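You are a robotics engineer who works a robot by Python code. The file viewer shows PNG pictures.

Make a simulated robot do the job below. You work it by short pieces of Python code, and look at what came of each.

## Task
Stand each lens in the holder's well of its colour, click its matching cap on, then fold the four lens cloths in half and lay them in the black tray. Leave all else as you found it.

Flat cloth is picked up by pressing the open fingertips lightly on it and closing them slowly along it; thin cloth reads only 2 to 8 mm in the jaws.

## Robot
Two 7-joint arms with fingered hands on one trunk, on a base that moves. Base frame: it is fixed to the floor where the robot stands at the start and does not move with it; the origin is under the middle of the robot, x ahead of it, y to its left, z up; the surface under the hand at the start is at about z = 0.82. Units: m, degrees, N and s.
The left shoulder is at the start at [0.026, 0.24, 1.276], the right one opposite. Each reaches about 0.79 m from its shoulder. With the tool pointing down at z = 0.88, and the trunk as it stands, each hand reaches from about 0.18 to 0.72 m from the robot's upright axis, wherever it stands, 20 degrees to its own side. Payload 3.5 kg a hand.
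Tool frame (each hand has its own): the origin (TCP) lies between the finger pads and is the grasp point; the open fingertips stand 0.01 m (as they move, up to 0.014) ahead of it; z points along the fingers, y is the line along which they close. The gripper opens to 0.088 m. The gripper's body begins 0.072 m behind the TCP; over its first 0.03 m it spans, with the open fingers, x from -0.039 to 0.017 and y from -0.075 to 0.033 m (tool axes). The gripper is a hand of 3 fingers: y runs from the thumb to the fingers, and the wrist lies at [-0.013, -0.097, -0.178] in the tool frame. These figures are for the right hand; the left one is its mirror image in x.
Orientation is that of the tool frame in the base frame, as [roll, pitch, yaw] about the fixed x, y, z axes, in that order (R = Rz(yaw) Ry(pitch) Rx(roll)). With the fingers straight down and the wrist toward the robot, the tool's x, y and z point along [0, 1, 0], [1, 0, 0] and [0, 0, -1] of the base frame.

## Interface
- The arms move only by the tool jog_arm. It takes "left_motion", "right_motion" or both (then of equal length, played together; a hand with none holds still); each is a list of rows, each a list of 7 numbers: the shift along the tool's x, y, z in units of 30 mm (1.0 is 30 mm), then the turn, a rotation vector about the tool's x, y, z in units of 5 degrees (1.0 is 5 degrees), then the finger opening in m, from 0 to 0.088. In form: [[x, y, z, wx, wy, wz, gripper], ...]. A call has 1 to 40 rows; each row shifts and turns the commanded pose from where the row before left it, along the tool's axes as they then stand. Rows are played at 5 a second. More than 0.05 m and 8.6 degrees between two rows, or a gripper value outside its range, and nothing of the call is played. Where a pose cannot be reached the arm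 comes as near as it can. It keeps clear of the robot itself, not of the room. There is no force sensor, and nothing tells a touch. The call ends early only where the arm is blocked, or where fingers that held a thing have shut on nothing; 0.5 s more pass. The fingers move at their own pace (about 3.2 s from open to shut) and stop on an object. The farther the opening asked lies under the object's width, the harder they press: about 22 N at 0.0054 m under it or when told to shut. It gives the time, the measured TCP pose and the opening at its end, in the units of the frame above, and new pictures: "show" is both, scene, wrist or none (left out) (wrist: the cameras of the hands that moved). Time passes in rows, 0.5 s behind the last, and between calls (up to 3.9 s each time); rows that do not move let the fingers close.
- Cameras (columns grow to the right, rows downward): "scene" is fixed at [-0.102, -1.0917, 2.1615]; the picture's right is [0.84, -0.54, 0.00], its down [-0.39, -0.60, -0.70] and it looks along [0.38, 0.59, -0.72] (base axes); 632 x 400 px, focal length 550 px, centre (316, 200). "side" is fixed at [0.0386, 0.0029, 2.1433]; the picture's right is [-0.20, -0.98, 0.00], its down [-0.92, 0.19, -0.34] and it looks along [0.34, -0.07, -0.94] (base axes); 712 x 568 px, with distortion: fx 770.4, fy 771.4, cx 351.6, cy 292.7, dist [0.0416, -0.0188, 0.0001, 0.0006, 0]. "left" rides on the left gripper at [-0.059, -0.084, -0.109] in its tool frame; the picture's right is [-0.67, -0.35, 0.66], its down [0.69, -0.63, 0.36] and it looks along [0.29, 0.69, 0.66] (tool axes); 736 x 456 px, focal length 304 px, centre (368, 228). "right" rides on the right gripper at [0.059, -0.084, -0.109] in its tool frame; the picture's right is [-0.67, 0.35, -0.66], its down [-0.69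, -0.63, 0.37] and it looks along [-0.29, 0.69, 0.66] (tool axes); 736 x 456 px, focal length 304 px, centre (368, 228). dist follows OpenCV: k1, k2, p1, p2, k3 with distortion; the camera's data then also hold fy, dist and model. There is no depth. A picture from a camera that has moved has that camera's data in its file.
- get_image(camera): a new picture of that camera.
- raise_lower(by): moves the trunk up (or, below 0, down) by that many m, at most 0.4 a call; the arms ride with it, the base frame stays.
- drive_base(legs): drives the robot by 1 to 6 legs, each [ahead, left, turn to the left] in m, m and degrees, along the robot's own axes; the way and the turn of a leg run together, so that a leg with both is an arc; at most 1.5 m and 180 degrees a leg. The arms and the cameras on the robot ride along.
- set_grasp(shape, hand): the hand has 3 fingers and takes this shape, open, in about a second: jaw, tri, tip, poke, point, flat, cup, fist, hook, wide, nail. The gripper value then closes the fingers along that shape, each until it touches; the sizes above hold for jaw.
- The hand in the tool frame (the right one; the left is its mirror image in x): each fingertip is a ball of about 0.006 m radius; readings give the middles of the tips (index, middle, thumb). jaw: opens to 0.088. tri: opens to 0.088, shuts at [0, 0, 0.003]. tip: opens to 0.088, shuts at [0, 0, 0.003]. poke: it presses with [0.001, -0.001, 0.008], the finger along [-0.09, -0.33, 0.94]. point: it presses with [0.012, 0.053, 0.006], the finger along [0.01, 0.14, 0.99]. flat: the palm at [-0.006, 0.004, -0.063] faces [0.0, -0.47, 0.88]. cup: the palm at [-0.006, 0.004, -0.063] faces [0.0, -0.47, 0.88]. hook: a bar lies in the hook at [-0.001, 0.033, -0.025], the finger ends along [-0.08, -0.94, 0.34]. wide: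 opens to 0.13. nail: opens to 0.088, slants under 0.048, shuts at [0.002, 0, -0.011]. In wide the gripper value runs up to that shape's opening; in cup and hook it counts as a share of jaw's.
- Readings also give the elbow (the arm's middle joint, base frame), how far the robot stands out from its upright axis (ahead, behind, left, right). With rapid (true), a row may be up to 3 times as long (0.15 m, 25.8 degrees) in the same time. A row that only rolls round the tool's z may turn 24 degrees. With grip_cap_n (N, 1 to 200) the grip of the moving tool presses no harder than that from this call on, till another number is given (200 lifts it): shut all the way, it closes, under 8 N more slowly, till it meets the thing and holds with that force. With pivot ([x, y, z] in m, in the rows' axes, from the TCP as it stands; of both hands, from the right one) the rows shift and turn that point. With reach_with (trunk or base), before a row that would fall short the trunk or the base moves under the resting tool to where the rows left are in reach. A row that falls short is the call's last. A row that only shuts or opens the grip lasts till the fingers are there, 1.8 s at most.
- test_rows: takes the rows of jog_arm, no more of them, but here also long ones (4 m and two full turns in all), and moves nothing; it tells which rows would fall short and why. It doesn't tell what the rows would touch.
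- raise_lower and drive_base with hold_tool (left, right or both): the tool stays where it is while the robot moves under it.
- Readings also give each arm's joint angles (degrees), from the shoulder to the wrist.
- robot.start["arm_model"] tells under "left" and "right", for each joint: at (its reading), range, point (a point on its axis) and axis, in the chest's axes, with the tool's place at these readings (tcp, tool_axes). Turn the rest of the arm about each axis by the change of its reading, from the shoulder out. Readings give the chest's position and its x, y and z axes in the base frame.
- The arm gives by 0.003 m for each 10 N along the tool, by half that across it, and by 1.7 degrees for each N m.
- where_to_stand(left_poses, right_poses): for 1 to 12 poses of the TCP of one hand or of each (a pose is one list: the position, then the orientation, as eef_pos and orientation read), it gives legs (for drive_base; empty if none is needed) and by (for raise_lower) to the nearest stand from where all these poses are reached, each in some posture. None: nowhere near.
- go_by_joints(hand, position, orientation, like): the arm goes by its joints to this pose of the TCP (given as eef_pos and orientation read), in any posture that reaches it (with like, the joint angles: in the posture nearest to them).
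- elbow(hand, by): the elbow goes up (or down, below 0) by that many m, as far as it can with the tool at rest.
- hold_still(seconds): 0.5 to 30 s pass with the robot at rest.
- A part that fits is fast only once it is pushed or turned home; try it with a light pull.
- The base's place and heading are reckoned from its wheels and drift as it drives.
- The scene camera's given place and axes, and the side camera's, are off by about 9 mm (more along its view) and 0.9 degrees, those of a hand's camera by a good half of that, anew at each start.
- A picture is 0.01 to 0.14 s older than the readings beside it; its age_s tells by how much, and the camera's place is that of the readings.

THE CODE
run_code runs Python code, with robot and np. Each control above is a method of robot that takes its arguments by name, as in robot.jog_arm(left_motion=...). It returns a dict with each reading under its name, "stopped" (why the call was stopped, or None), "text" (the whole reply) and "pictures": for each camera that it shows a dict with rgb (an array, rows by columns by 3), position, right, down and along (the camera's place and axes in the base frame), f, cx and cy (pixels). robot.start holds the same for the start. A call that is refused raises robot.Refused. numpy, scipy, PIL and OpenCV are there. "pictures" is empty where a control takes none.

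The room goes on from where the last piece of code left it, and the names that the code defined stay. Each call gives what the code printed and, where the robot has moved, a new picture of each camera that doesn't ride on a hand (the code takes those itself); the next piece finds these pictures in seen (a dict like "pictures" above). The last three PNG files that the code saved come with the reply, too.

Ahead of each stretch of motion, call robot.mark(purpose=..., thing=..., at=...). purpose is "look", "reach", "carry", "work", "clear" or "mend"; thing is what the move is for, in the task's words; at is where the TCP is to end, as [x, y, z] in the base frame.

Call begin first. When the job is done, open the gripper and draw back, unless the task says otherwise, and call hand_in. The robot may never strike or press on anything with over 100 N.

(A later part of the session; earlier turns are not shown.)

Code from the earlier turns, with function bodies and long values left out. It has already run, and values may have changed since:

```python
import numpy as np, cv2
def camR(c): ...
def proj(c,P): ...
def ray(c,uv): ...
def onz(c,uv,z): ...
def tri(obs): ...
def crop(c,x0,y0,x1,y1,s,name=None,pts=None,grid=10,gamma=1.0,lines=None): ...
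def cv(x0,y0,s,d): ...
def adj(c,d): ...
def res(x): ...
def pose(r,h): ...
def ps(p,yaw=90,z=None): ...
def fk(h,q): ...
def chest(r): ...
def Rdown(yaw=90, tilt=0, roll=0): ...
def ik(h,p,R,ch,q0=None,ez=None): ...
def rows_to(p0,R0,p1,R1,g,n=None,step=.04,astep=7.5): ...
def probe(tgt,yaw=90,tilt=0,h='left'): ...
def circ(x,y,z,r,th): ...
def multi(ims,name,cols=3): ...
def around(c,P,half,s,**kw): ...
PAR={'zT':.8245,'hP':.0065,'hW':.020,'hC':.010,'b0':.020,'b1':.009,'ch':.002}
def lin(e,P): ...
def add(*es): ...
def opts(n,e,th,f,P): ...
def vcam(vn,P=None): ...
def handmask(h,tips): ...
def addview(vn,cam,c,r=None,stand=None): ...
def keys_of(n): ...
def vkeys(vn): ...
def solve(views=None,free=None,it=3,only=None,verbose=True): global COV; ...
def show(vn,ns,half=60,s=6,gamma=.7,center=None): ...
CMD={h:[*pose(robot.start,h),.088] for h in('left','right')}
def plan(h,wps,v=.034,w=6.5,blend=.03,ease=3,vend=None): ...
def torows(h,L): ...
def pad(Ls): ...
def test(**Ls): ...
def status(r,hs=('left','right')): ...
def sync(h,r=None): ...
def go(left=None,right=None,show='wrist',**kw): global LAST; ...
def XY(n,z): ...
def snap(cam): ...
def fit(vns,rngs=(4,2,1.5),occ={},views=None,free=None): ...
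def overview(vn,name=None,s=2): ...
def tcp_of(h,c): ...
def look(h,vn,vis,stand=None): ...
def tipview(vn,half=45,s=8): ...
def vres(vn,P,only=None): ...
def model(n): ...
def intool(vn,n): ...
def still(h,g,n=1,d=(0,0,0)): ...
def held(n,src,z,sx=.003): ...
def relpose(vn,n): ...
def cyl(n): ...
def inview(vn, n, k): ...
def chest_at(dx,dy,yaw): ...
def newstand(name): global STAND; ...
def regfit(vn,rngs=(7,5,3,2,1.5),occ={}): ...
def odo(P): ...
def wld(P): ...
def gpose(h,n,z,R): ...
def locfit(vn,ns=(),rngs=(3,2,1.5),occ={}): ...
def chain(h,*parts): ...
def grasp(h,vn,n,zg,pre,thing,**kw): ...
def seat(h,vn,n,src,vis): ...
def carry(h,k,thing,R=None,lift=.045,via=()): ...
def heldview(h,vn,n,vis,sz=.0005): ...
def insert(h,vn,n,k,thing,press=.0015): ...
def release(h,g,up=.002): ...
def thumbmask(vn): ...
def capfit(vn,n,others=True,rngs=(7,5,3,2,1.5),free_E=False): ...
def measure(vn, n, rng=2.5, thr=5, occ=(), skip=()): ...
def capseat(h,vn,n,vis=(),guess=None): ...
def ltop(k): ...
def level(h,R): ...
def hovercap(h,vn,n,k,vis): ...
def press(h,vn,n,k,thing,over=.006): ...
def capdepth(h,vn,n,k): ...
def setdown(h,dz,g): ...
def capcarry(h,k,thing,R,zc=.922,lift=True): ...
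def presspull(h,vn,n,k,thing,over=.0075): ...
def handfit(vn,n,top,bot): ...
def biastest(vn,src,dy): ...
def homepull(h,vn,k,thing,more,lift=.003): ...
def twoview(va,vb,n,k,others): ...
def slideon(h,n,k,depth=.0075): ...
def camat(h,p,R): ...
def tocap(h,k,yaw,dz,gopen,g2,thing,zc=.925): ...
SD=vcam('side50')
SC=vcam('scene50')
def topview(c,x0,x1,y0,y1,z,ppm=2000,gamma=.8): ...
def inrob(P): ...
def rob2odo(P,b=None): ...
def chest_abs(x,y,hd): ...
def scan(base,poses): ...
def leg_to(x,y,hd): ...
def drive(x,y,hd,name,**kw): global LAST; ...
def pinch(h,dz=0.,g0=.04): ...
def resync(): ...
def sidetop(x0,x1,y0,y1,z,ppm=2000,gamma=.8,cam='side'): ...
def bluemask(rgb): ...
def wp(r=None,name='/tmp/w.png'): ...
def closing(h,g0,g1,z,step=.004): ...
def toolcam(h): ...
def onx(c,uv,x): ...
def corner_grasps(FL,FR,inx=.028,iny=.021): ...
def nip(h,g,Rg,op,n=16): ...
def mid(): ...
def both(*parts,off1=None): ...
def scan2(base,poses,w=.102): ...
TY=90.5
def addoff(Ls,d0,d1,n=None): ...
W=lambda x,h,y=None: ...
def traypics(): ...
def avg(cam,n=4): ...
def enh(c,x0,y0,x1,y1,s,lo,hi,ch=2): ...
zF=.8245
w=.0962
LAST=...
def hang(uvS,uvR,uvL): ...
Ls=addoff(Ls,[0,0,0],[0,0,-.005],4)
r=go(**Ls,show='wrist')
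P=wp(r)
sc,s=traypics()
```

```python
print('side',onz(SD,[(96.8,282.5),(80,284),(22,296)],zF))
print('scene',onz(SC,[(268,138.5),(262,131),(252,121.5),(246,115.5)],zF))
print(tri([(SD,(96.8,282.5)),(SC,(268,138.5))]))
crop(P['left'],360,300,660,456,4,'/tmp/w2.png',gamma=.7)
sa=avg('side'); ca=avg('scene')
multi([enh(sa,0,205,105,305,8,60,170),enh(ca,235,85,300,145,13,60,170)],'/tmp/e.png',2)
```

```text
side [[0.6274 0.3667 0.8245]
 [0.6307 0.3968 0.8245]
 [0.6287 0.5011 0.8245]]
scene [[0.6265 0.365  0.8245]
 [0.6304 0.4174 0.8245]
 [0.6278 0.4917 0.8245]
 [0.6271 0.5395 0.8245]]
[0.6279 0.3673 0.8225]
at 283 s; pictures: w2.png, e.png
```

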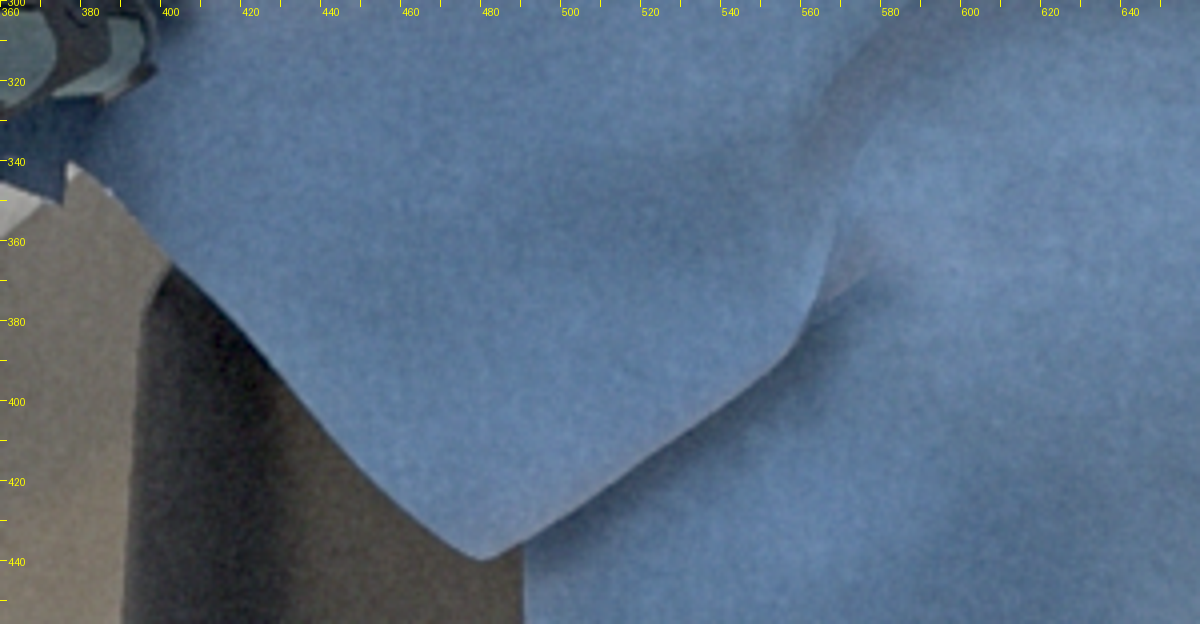

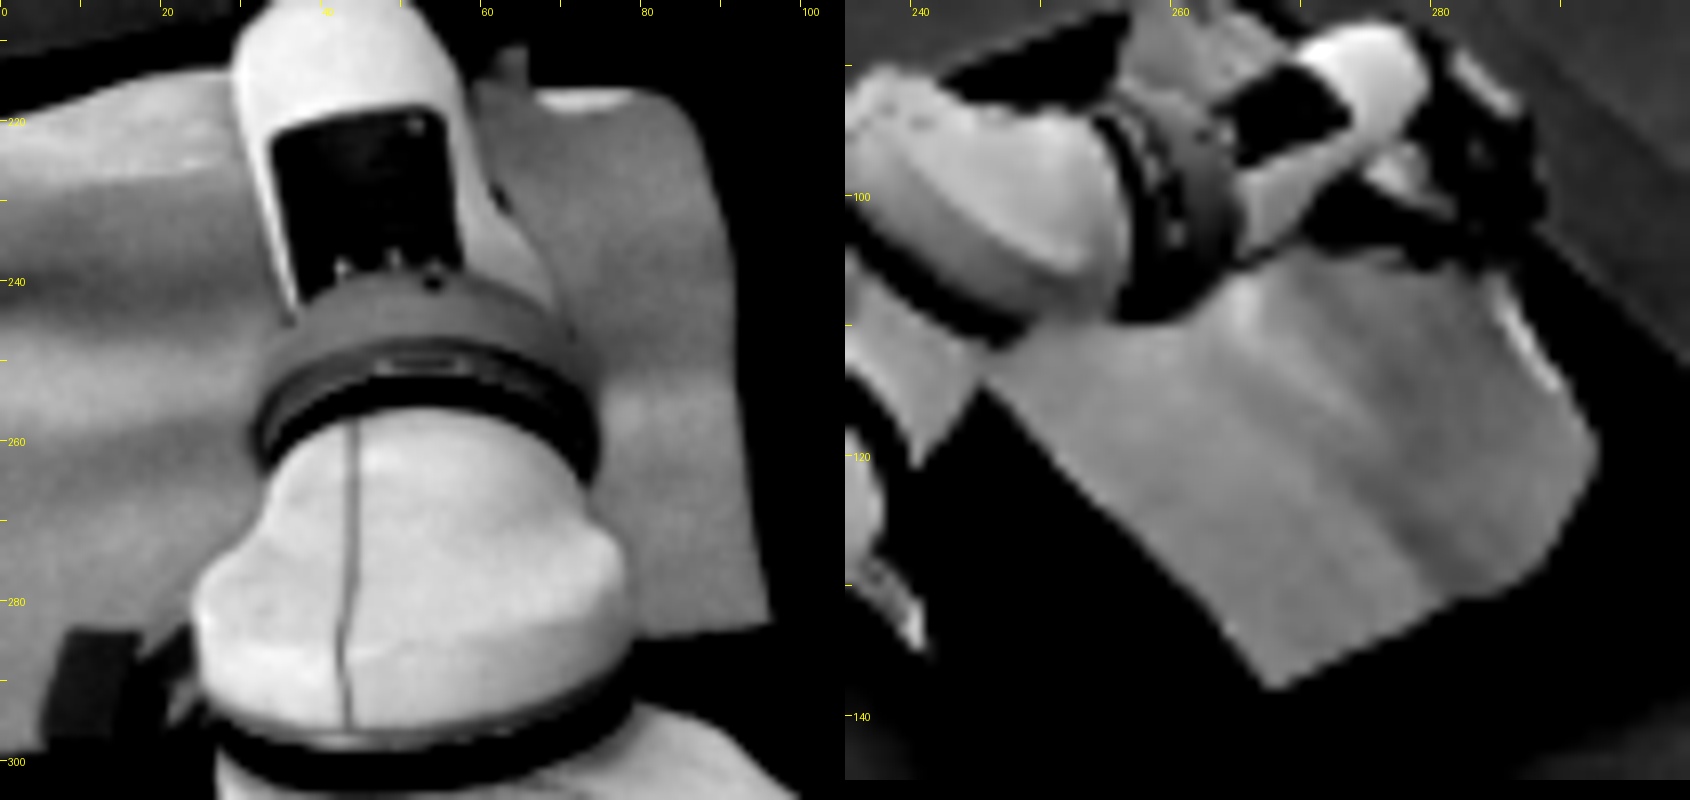

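```python
off=mid(); print(off['left'][0])
Ls=both(([(W(.737,.126,.492),Rdown(TY,38),0,.008),(W(.738,.10,.491),Rdown(TY,37),0,.012),(W(.724,.062,.490),Rdown(TY,35),0,.013),(W(.70,.034,.490),Rdown(TY,32),0,.012),(W(.681,.022,.490),Rdown(TY,30),0,.008)],dict(ease=1.6)),off1={'left':[w,0,0],'right':[-w,0,0]})
Ls2=addoff(Ls,[0,0,0],[.003,0,.008],2)
n=len(Ls['left']); k=3
for h,sg in(('left',.5),('right',-.5)):
    for i in range(k,n):
        f=(i-k+1)/(n-k); p,R,g=Ls[h][i]; Ls2[h][i]=(p+sg*((1-f)*np.array([.003,0,.008])+f*np.array([.005,0,0])),R,g)
Ls=Ls2
for h in Ls:
    p,R,_=Ls[h][-1]; Ls[h]+=[(p,R,.016),(p+[-.002,0,.001],R,.03),(p+[-.004,0,.002],R,.03),(p+[-.005,0,.002],R,.03)]
print(test(**Ls))
robot.mark(purpose='work',thing='blue lens cloth',at=list(map(float,Ls['right'][-1][0])))
r=go(**Ls,show='wrist')
P=wp(r); sc,s=traypics()
```

```text
[ 0.0962 -0.0015  0.002 ]
([20, 20], ['every row is in reach'])
t 287.4 stopped None base [-0.0221, 0.4349, -0.8] chest [-0.0137, 0.4349, 1.1741]
  left [0.6767, 0.5798, 0.85] [149.7, -0.1, 90.5] err mm [-1.   0.6  1.5] grip 0.0311 elbow [0.233, 0.696, 0.944] q [41.6, 11.8, -16.8, 68.9, -4.1, -45.1, 52.4]
  right [0.6751, 0.3879, 0.85] [150.0, 0.0, 90.5] err mm [0.8 1.1 1.5] grip 0.0289 elbow [0.265, 0.208, 0.979] q [52.9, 8.1, -35.7, 57.9, -8.2, -51.0, 76.2]
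at 287 s; pictures: scene, side, w.png, tr.png
```

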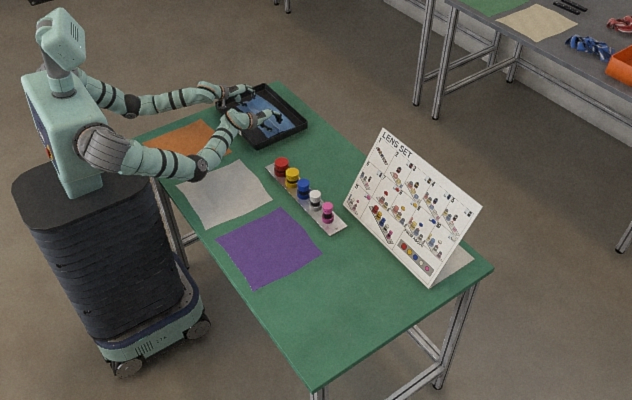

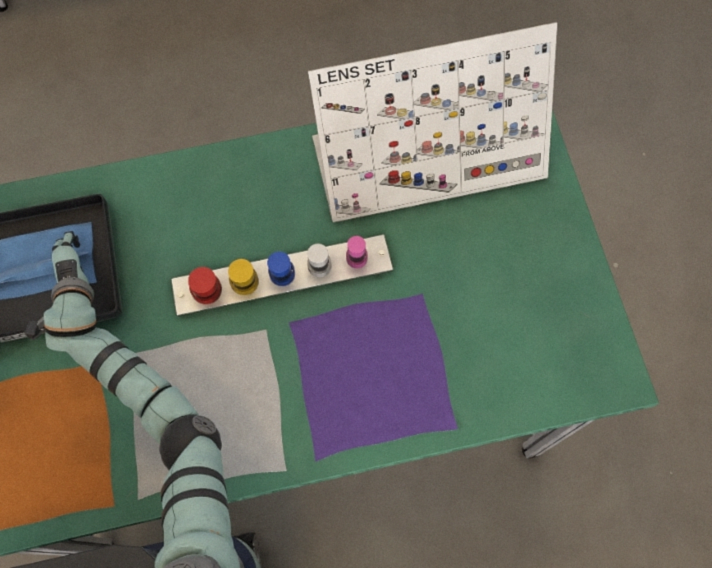

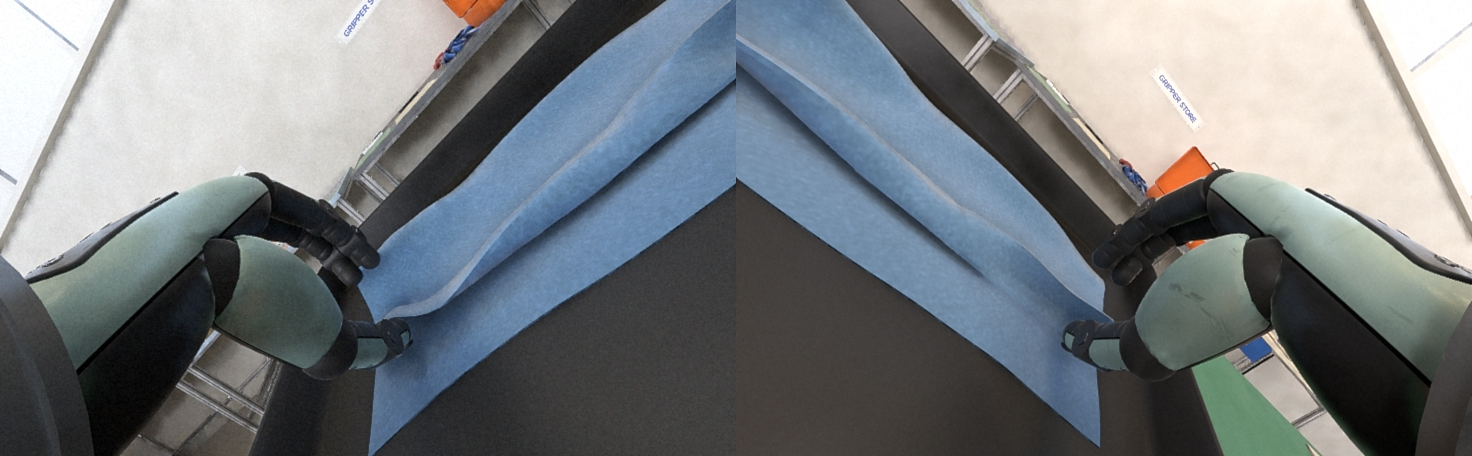

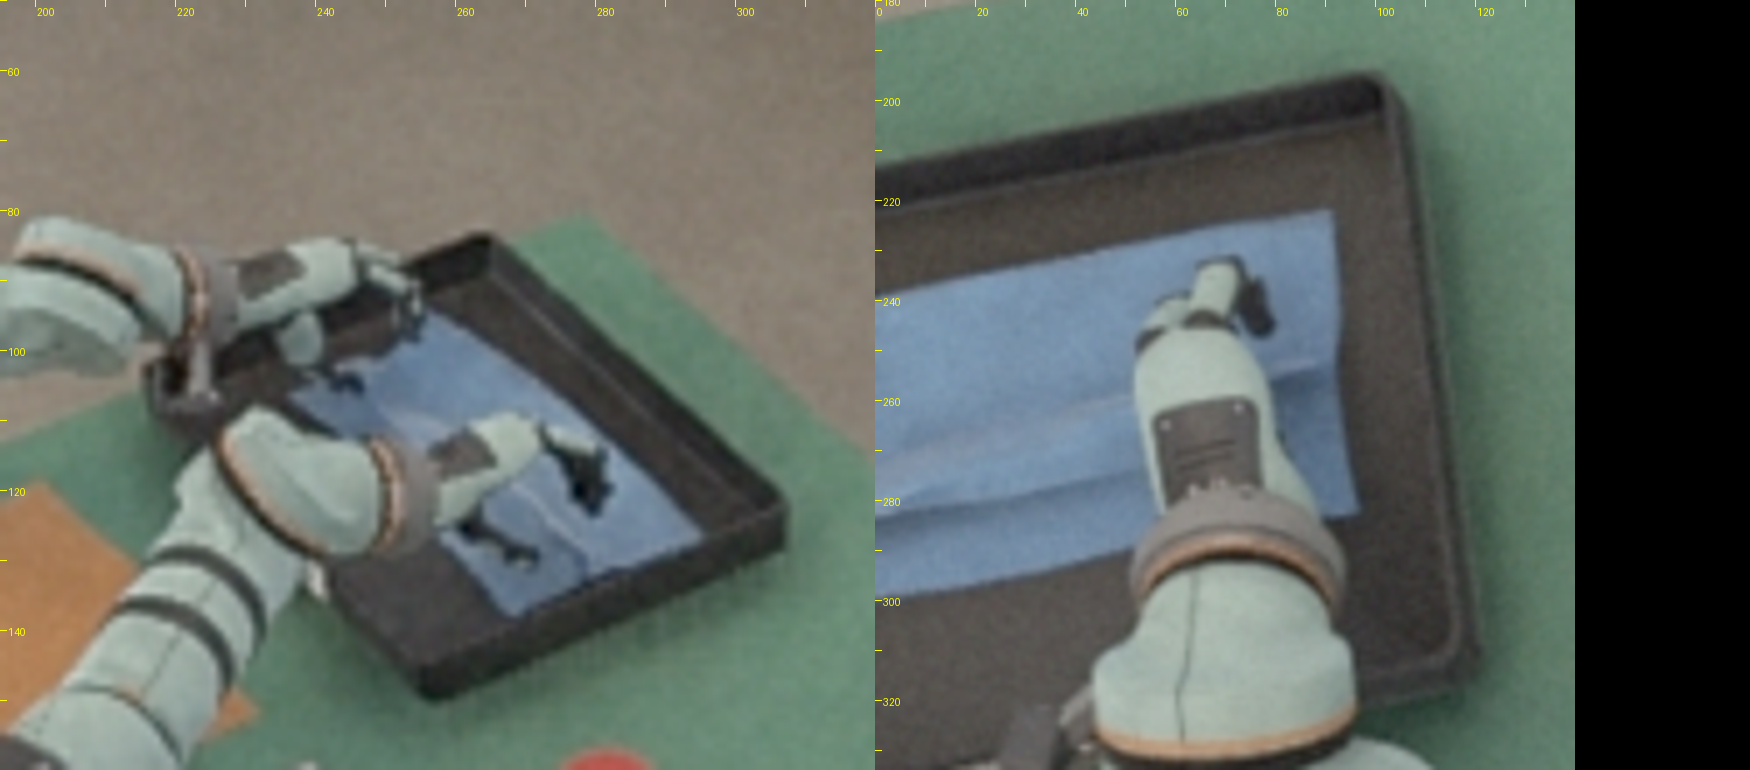

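```python
vl=look('left','D_l5',[]); vr=look('right','D_r5',[])
multi([topview(vcam('D_l5'),.6,.8,.42,.66,zF+.002,3200),topview(vcam('D_r5'),.6,.8,.35,.59,zF+.002,3200)],'/tmp/tv2.png',2)
multi([crop(P['left'],340,180,560,420,4,gamma=.9),crop(P['right'],176,180,396,420,4,gamma=.9)],'/tmp/w2.png',2)
sa=avg('side'); ca=avg('scene')
multi([enh(sa,0,215,105,305,8,70,180),enh(ca,235,85,300,145,13,70,180)],'/tmp/e.png',2)
```

```text
D_l5 tcp [0.6768 0.5797 0.85  ] minus cmd mm [-0.8  0.5  1.5] deg [ 0.01 -0.06  0.23]
D_r5 tcp [0.6752 0.3878 0.8502] minus cmd mm [0.9 1.  1.7] deg [ 0.11 -0.33 -0.22]
at 287 s; pictures: tv2.png, w2.png, e.png
```

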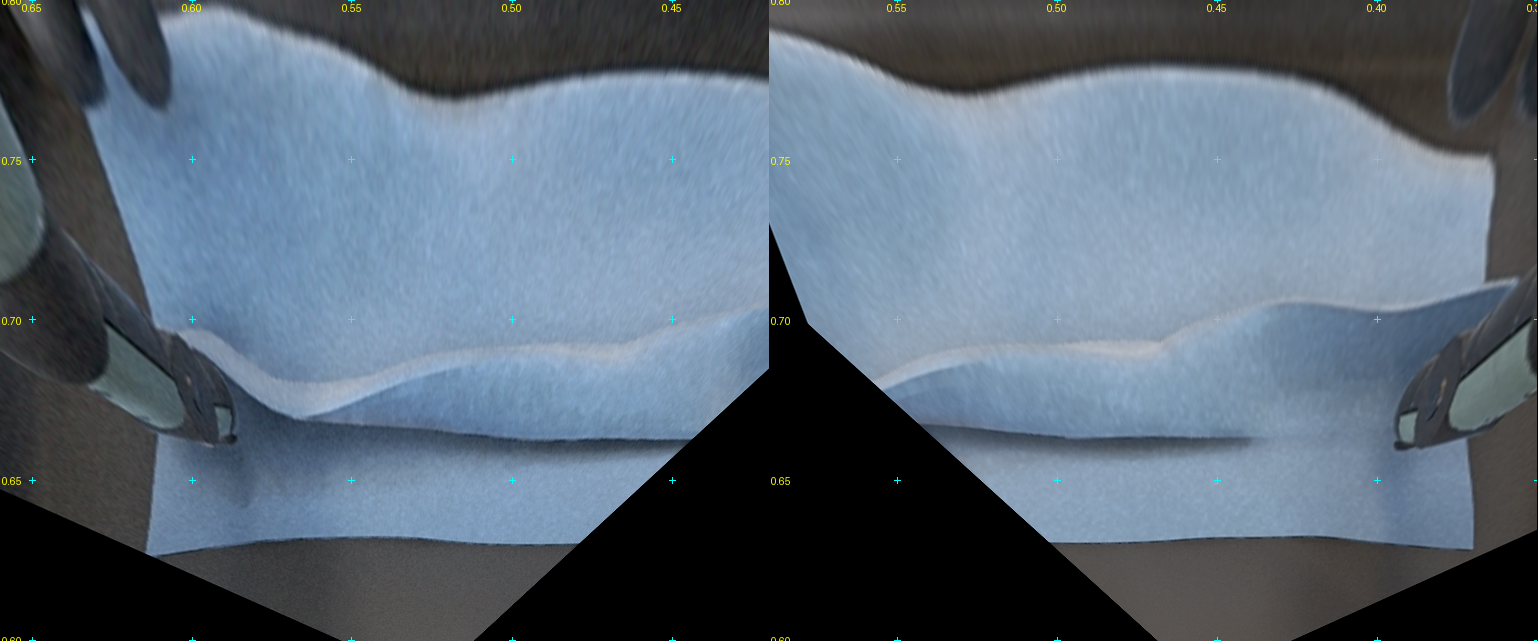

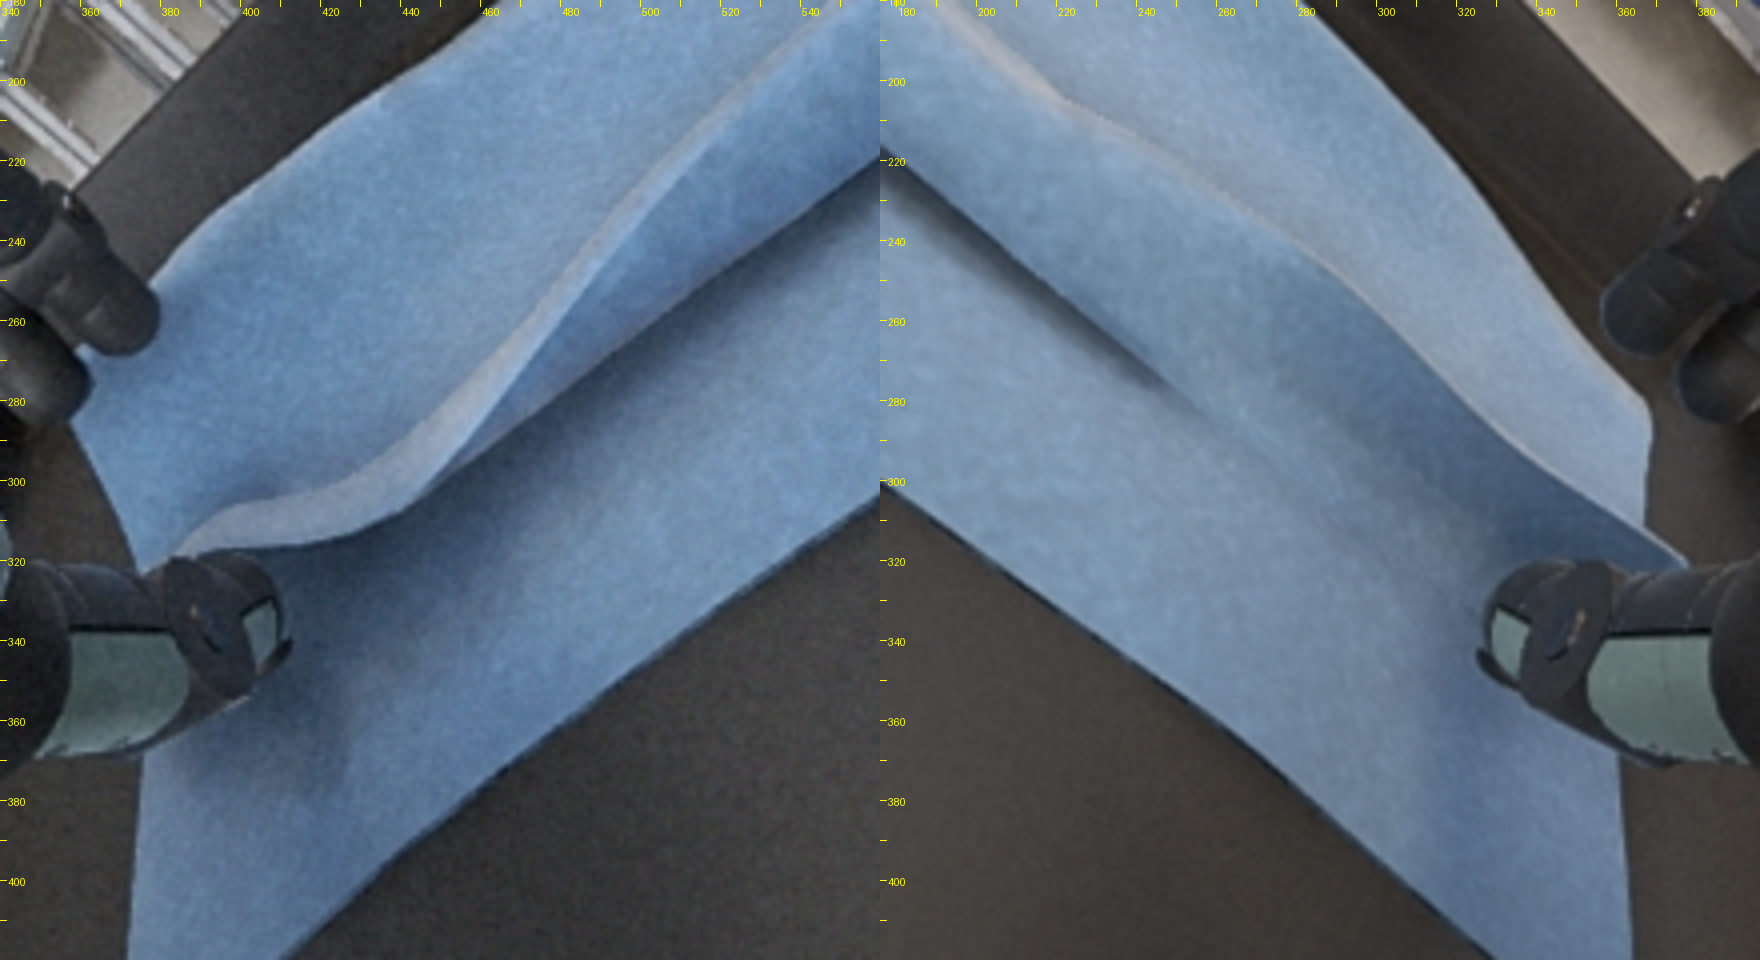

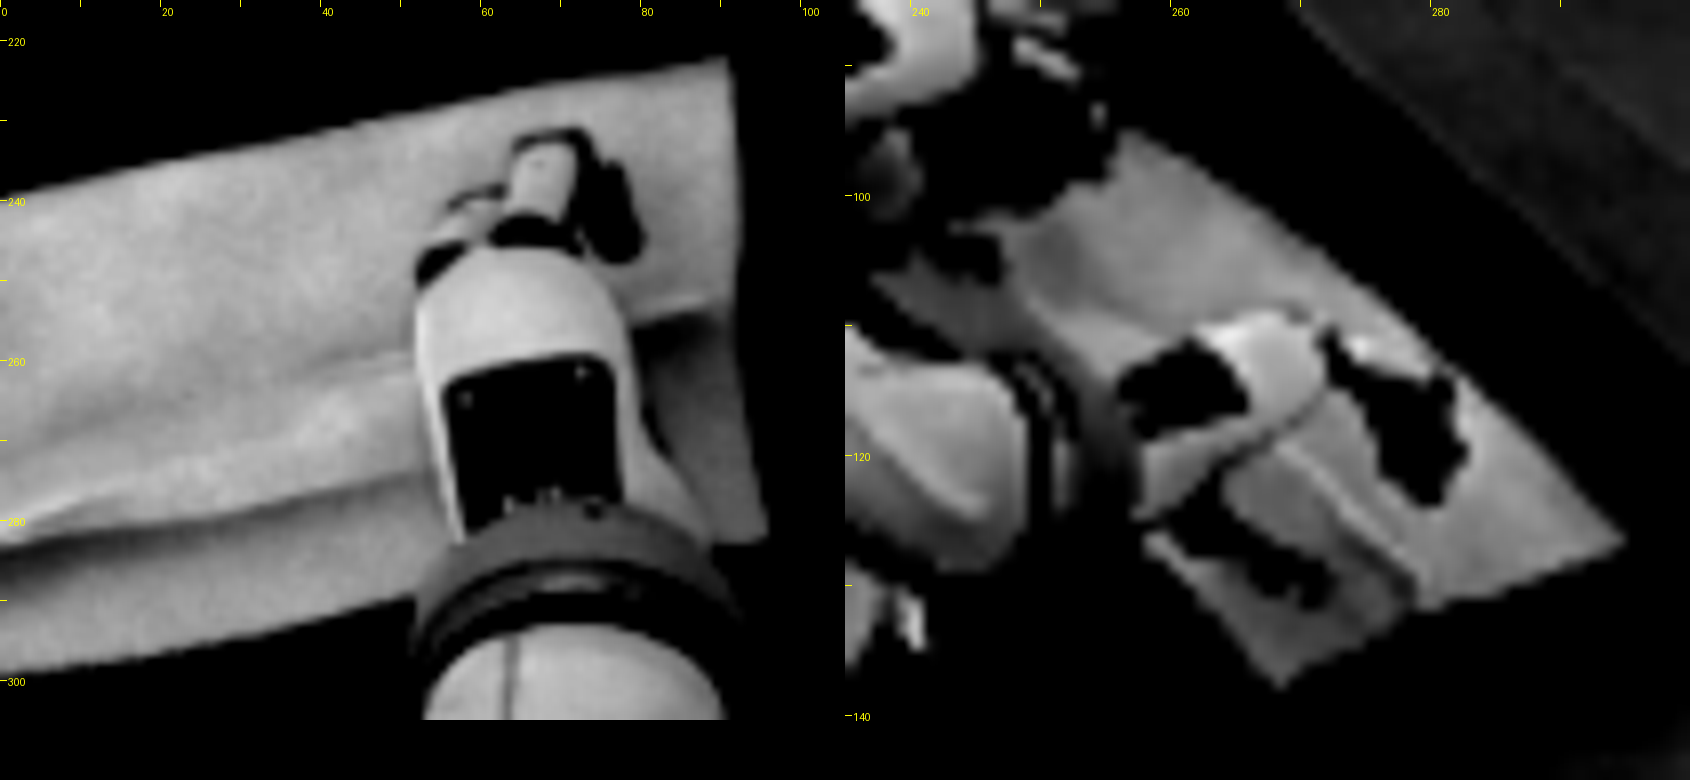

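```python
print(resync())
off=mid(); c=CMD['mid'][0]
Ls=both(([(c+[-.004,0,.018],Rdown(TY,27),.03,.012),(W(.69,.05,.492),Rdown(TY,22),.03,.014)],dict(ease=1.6)))
print(test(**Ls))
robot.mark(purpose='work',thing='blue lens cloth',at=list(map(float,Ls['right'][-1][0])))
r=go(**Ls,show='none')
for h in('left','right'):
    r=robot.set_grasp(shape='poke',hand=h); LAST=r
status(r); print(r['left_fingertips'],r['right_fingertips'],r['left_grip_width'],r['left_shape'])
P=wp(); sc,s=traypics()
```

```text
{'left': array([0.6772, 0.5802, 0.8501]), 'right': array([0.675 , 0.388 , 0.8501])}
([5, 5], ['every row is in reach'])
t 289.1 stopped None base [-0.0221, 0.4349, -0.8] chest [-0.0134, 0.4349, 1.1742]
  left [0.6911, 0.5804, 0.8741] [157.9, 0.0, 90.5] err mm [-0.  -0.7 -0.1] grip 0.0311 elbow [0.263, 0.691, 0.972] q [49.0, 12.4, -14.6, 65.3, 11.2, -56.2, 46.2]
  right [0.6892, 0.3885, 0.8752] [158.1, 0.0, 90.5] err mm [ 0.3 -0.4  0.4] grip 0.0289 elbow [0.287, 0.219, 1.009] q [59.8, 7.5, -31.8, 53.6, 8.6, -57.1, 65.3]
t 292.3 stopped None base [-0.0221, 0.4349, -0.8] chest [-0.0134, 0.4349, 1.1742]
  left [0.6909, 0.5804, 0.8738] [157.9, 0.0, 90.5] err mm [-0.2 -0.7 -0.4] grip 0.0 elbow [0.263, 0.691, 0.972] q [48.9, 12.4, -14.6, 65.3, 11.2, -56.2, 46.3]
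  right [0.689, 0.3885, 0.8751] [158.1, 0.0, 90.5] err mm [ 0.1 -0.4  0.3] grip 0.0 elbow [0.287, 0.219, 1.009] q [59.8, 7.5, -31.8, 53.7, 8.5, -57.1, 65.4]
[[-0.0017, -0.0008, 0.0015], [0.0075, -0.0038, -0.0393], [-0.0048, -0.0031, -0.0338]] [[0.0009, 0.0036, 0.0039], [-0.0075, -0.0035, -0.0376], [0.0111, 0.0024, -0.0319]] 0.0 poke
at 292 s; pictures: scene, side, w.png, tr.png
```

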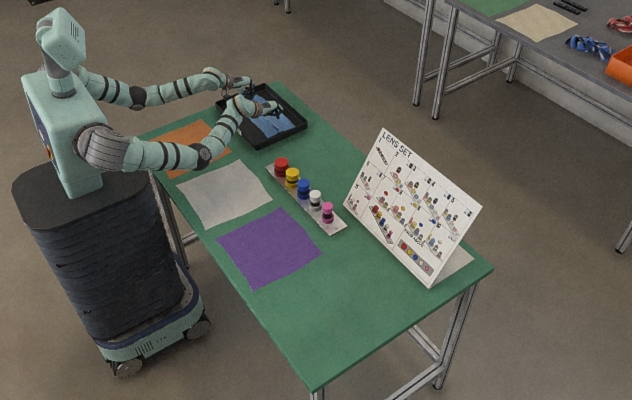

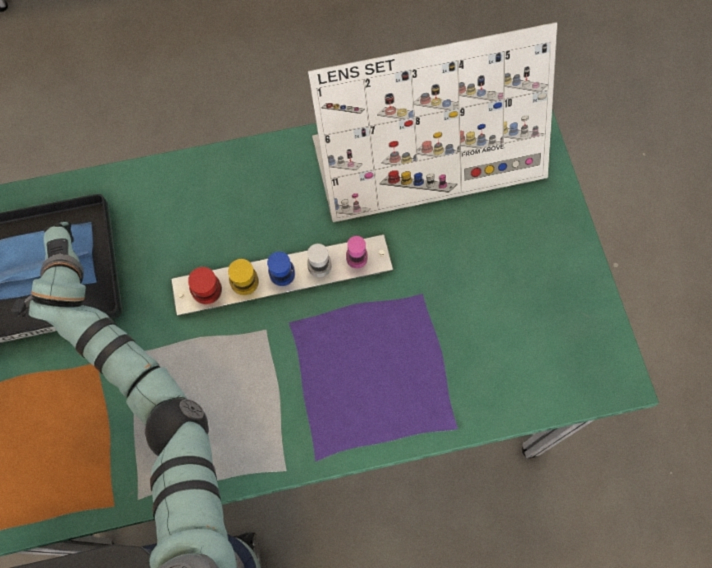

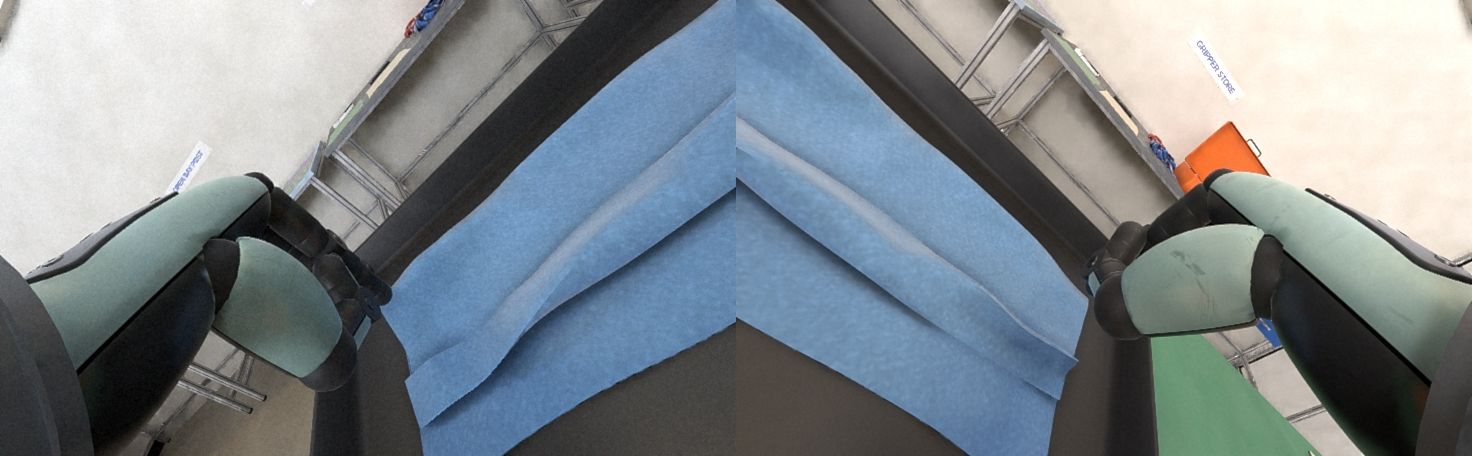

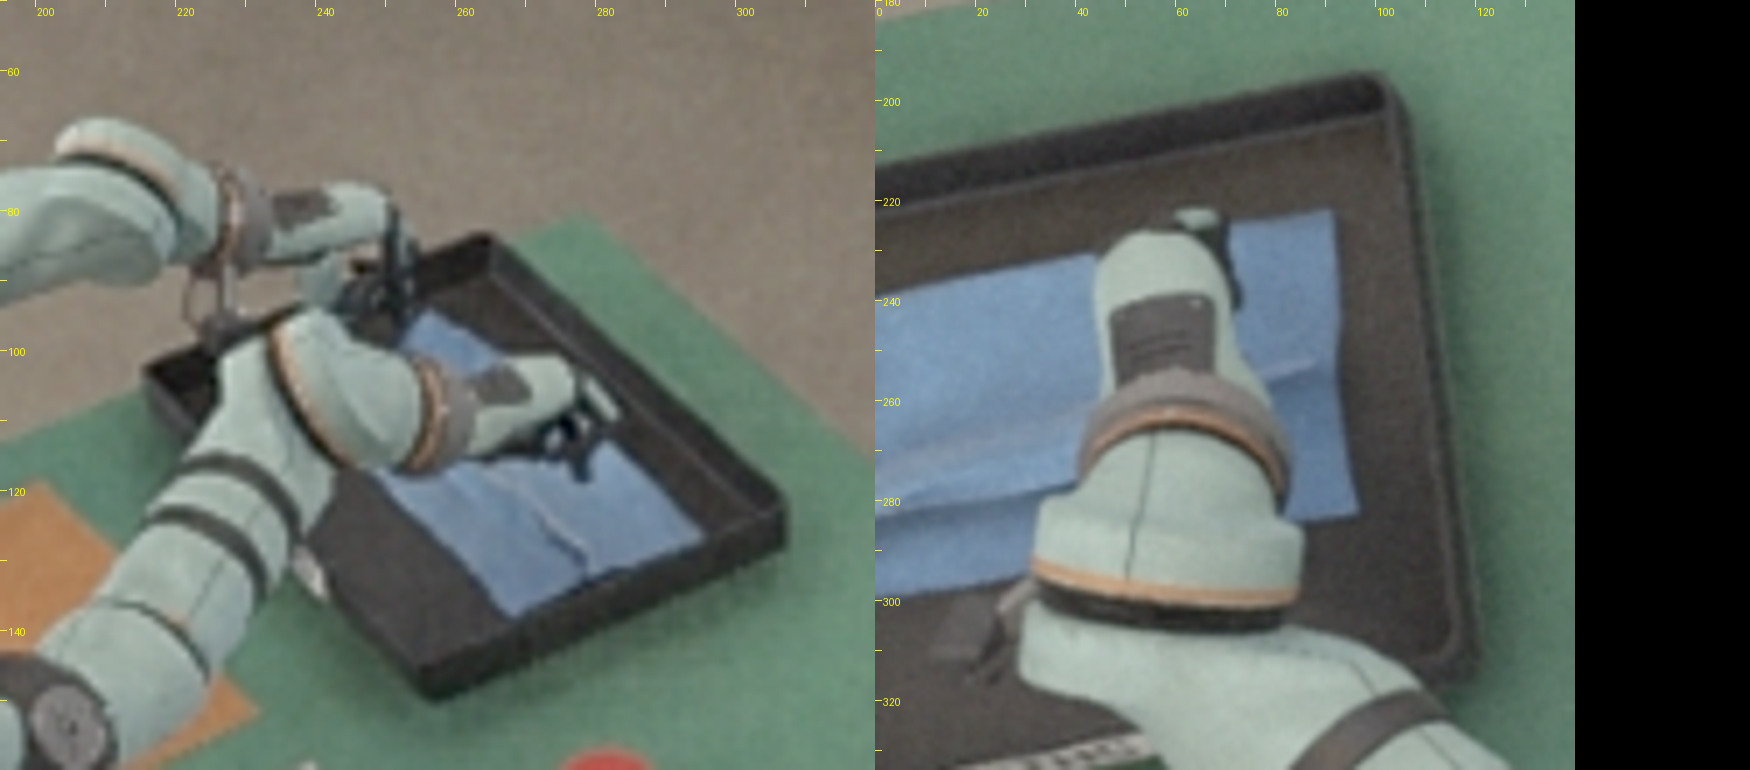

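```python
for h in('left','right'): CMD[h][2]=0
def stroke(h,pts,tilt=22,v=.008):
    tip=np.array(LAST[h+'_fingertips'][0]); R=Rdown(TY,tilt)
    return plan(h,[(odo(p[:3])-R@tip,R,0,p[3] if len(p)>3 else v) for p in pts],ease=1.6)
zc=.8345
Ls={'left':stroke('left',[(.703,.578,.852,.012),(.701,.578,zc),(.66,.578,zc),(.618,.578,zc),(.612,.578,zc+.025,.012)]),
    'right':stroke('right',[(.702,.405,.852,.012),(.700,.405,zc),(.66,.405,zc),(.618,.405,zc),(.612,.405,zc+.025,.012)])}
print(test(**Ls))
```

```text
([19, 19], ['every row is in reach'])
at 292 s; pictures: scene, side
```

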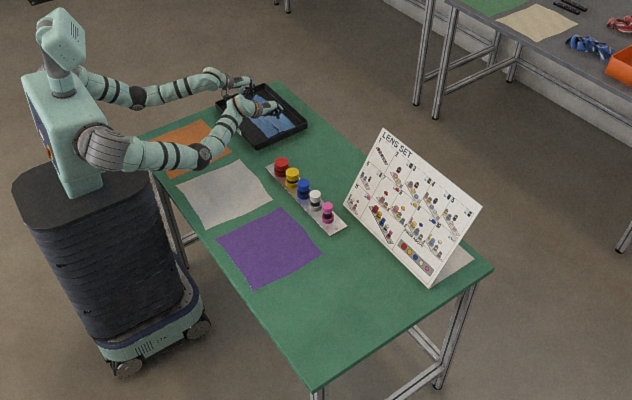

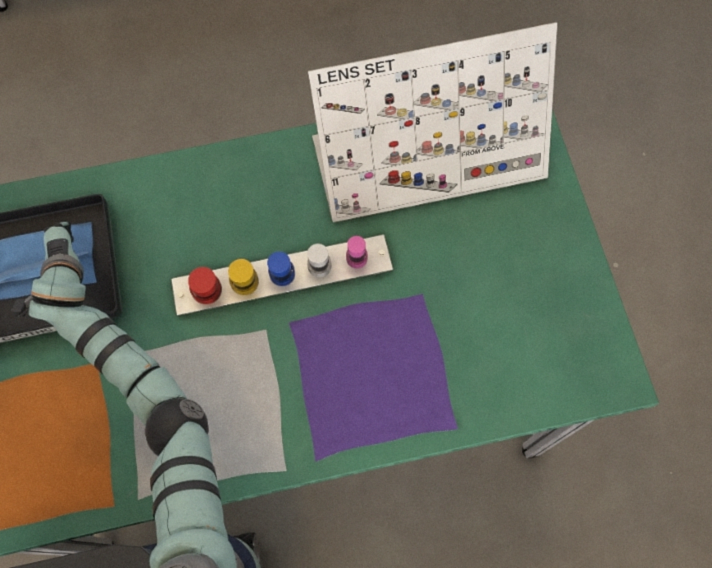

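```python
def stroke(h,pts,ease=1.6):
    tip=np.array(LAST[h+'_fingertips'][0]); W_=[]
    for x,y,z,t,v in pts:
        R=Rdown(TY,t); W_.append((odo([x,y,z])-R@tip,R,0,v))
    return plan(h,W_,ease=ease)
Ls={h:stroke(h,[(x0+.002,y,.852,22,.012),(x0,y,zc,22,.008),(.652,y,zc,13,.008)]) for h,y,x0 in(('left',.578,.701),('right',.405,.700))}
print(test(**Ls))
robot.mark(purpose='work',thing='blue lens cloth',at=list(map(float,Ls['right'][-1][0])))
r=go(**Ls,show='wrist'); print(r['left_fingertips'],r['right_fingertips'])
P=wp(r); sc,s=traypics()
```

```text
([12, 12], ['every row is in reach'])
t 295.2 stopped None base [-0.0221, 0.4349, -0.8] chest [-0.0134, 0.4349, 1.1737]
  left [0.6521, 0.5728, 0.8354] [167.1, -0.1, 90.6] err mm [-0.3  0.1 -0.7] grip 0.0 elbow [0.252, 0.698, 0.961] q [46.1, 13.2, -18.3, 68.7, 19.2, -66.4, 49.8]
  right [0.647, 0.397, 0.8381] [167.1, -0.2, 90.4] err mm [-0.6 -0.1  0.6] grip 0.0 elbow [0.2711, 0.223, 0.987] q [55.0, 5.3, -29.3, 58.6, 14.9, -66.7, 62.7]
[[-0.0015, 0.0007, 0.0031], [0.0075, -0.0038, -0.0393], [-0.0048, -0.0031, -0.0338]] [[0.0019, -0.0001, 0.0023], [-0.0066, -0.0036, -0.0396], [0.0048, -0.0028, -0.0347]]
at 295 s; pictures: scene, side, w.png, tr.png
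```

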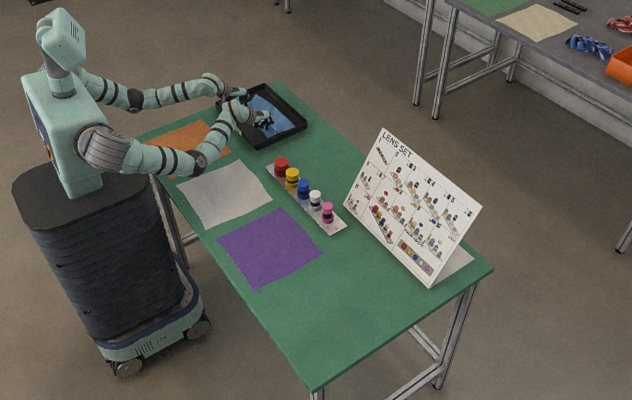

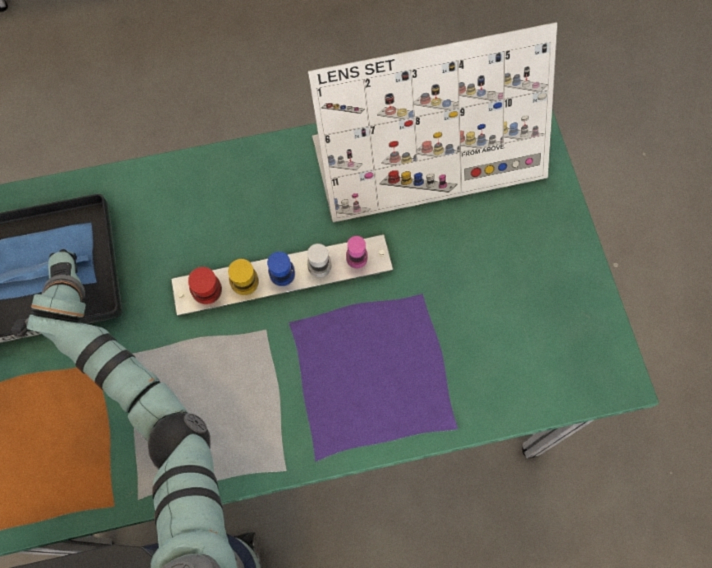

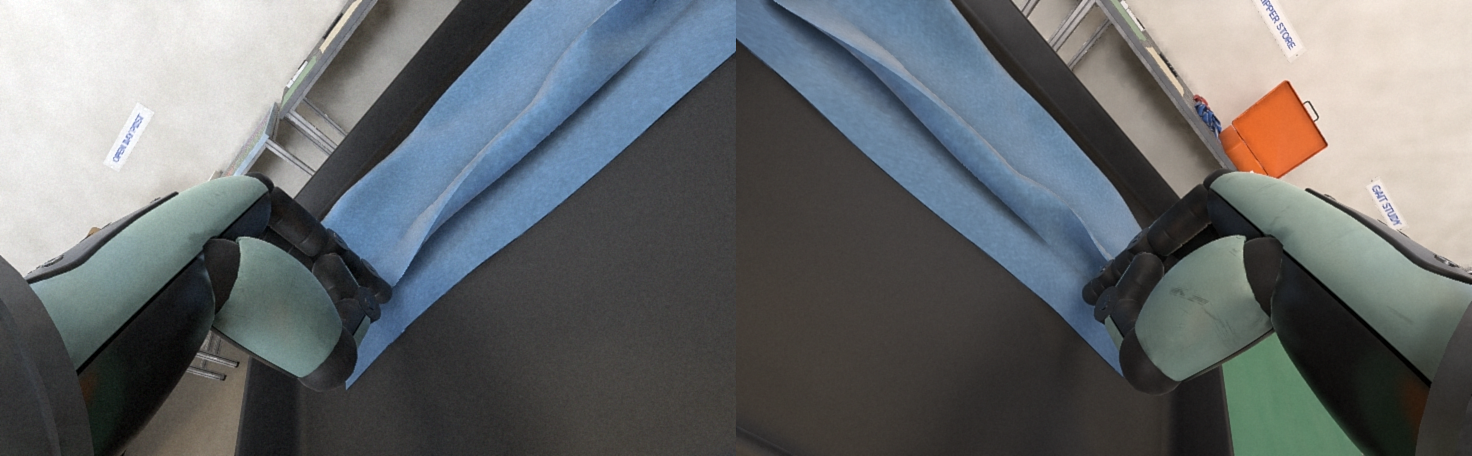

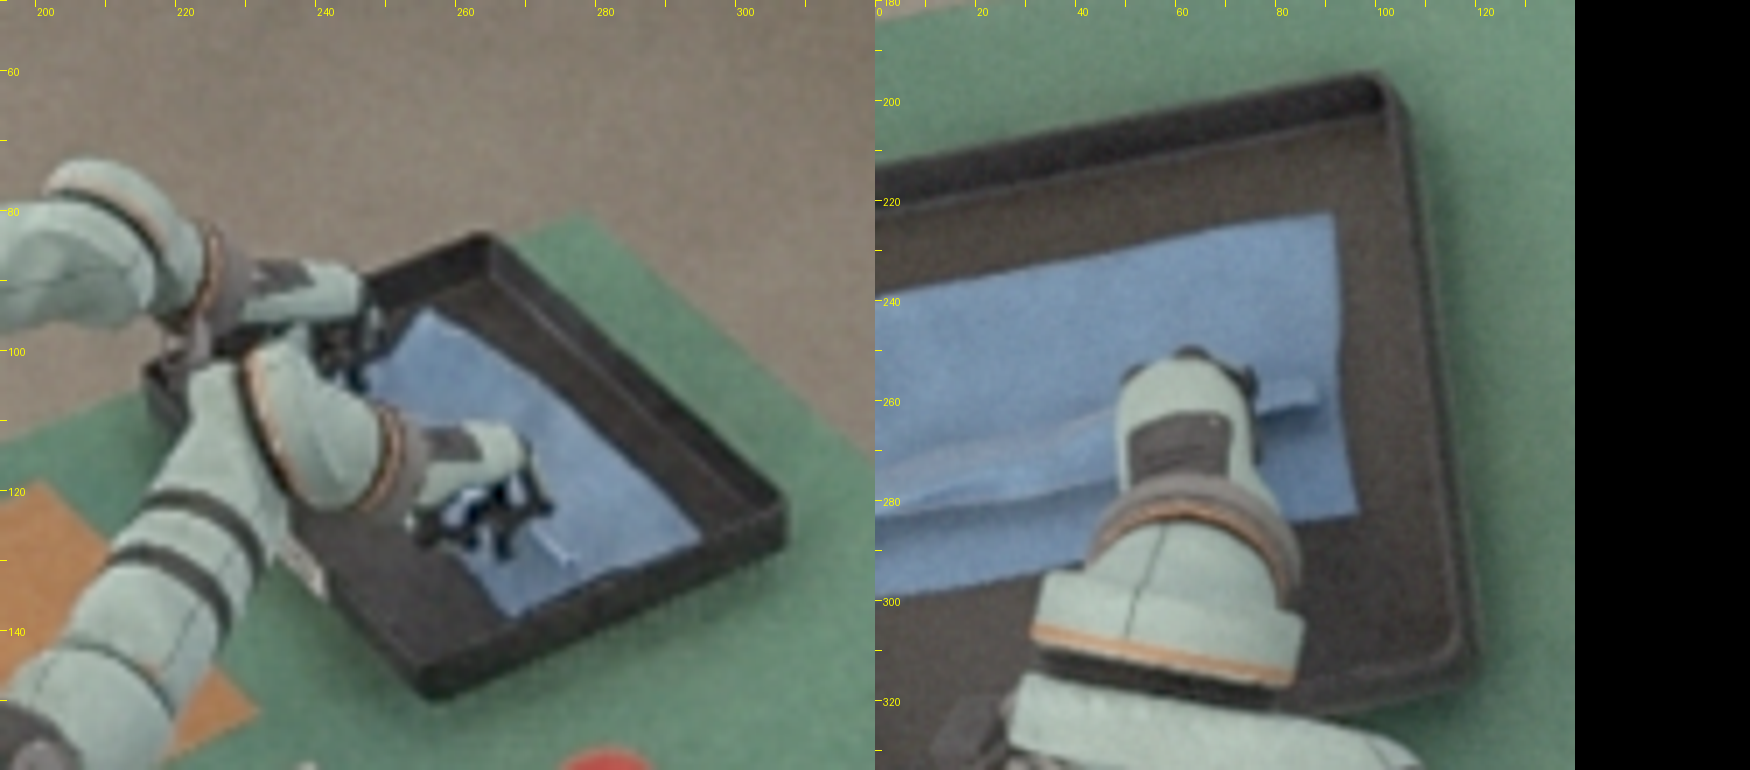

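```python
Ls={}
for h in('left','right'):
    p,R,_=CMD[h]; Ls[h]=plan(h,[(p+[-.004,0,.02],None,0,.012),(p+[.01,0,.065],Rdown(TY,8),0,.02)],ease=1.6)
robot.mark(purpose='clear',thing='blue lens cloth',at=list(map(float,Ls['right'][-1][0])))
r=go(**Ls,show='wrist'); P=wp(r)
vl=look('left','D_l6',[]); vr=look('right','D_r6',[])
multi([topview(vcam('D_l6'),.6,.8,.42,.66,zF+.002,3200),topview(vcam('D_r6'),.6,.8,.35,.59,zF+.002,3200)],'/tmp/tv2.png',2)
multi([crop(P['left'],380,230,580,450,4,gamma=.9),crop(P['right'],156,230,356,450,4,gamma=.9)],'/tmp/w2.png',2)
```

```text
t 296.8 stopped None base [-0.0221, 0.4349, -0.8] chest [-0.0132, 0.435, 1.1737]
  left [0.6625, 0.5728, 0.9014] [172.1, 0.0, 90.5] err mm [0.1 0.1 0.3] grip 0.0 elbow [0.28, 0.687, 0.992] q [53.7, 12.6, -12.3, 69.2, 29.3, -82.0, 48.1]
  right [0.6575, 0.3971, 0.903] [172.0, -0.1, 90.5] err mm [-0.1  0.   0.5] grip 0.0 elbow [0.294, 0.23, 1.02] q [62.4, 5.5, -23.8, 58.9, 26.4, -79.6, 59.6]
D_l6 tcp [0.6626 0.5728 0.9013] minus cmd mm [0.2 0.1 0.2] deg [-0.05  0.11 -0.04]
D_r6 tcp [0.6576 0.3971 0.903 ] minus cmd mm [-0.   0.   0.5] deg [0.15 0.02 0.05]
at 297 s; pictures: scene, side, w.png, tv2.png, w2.png
```

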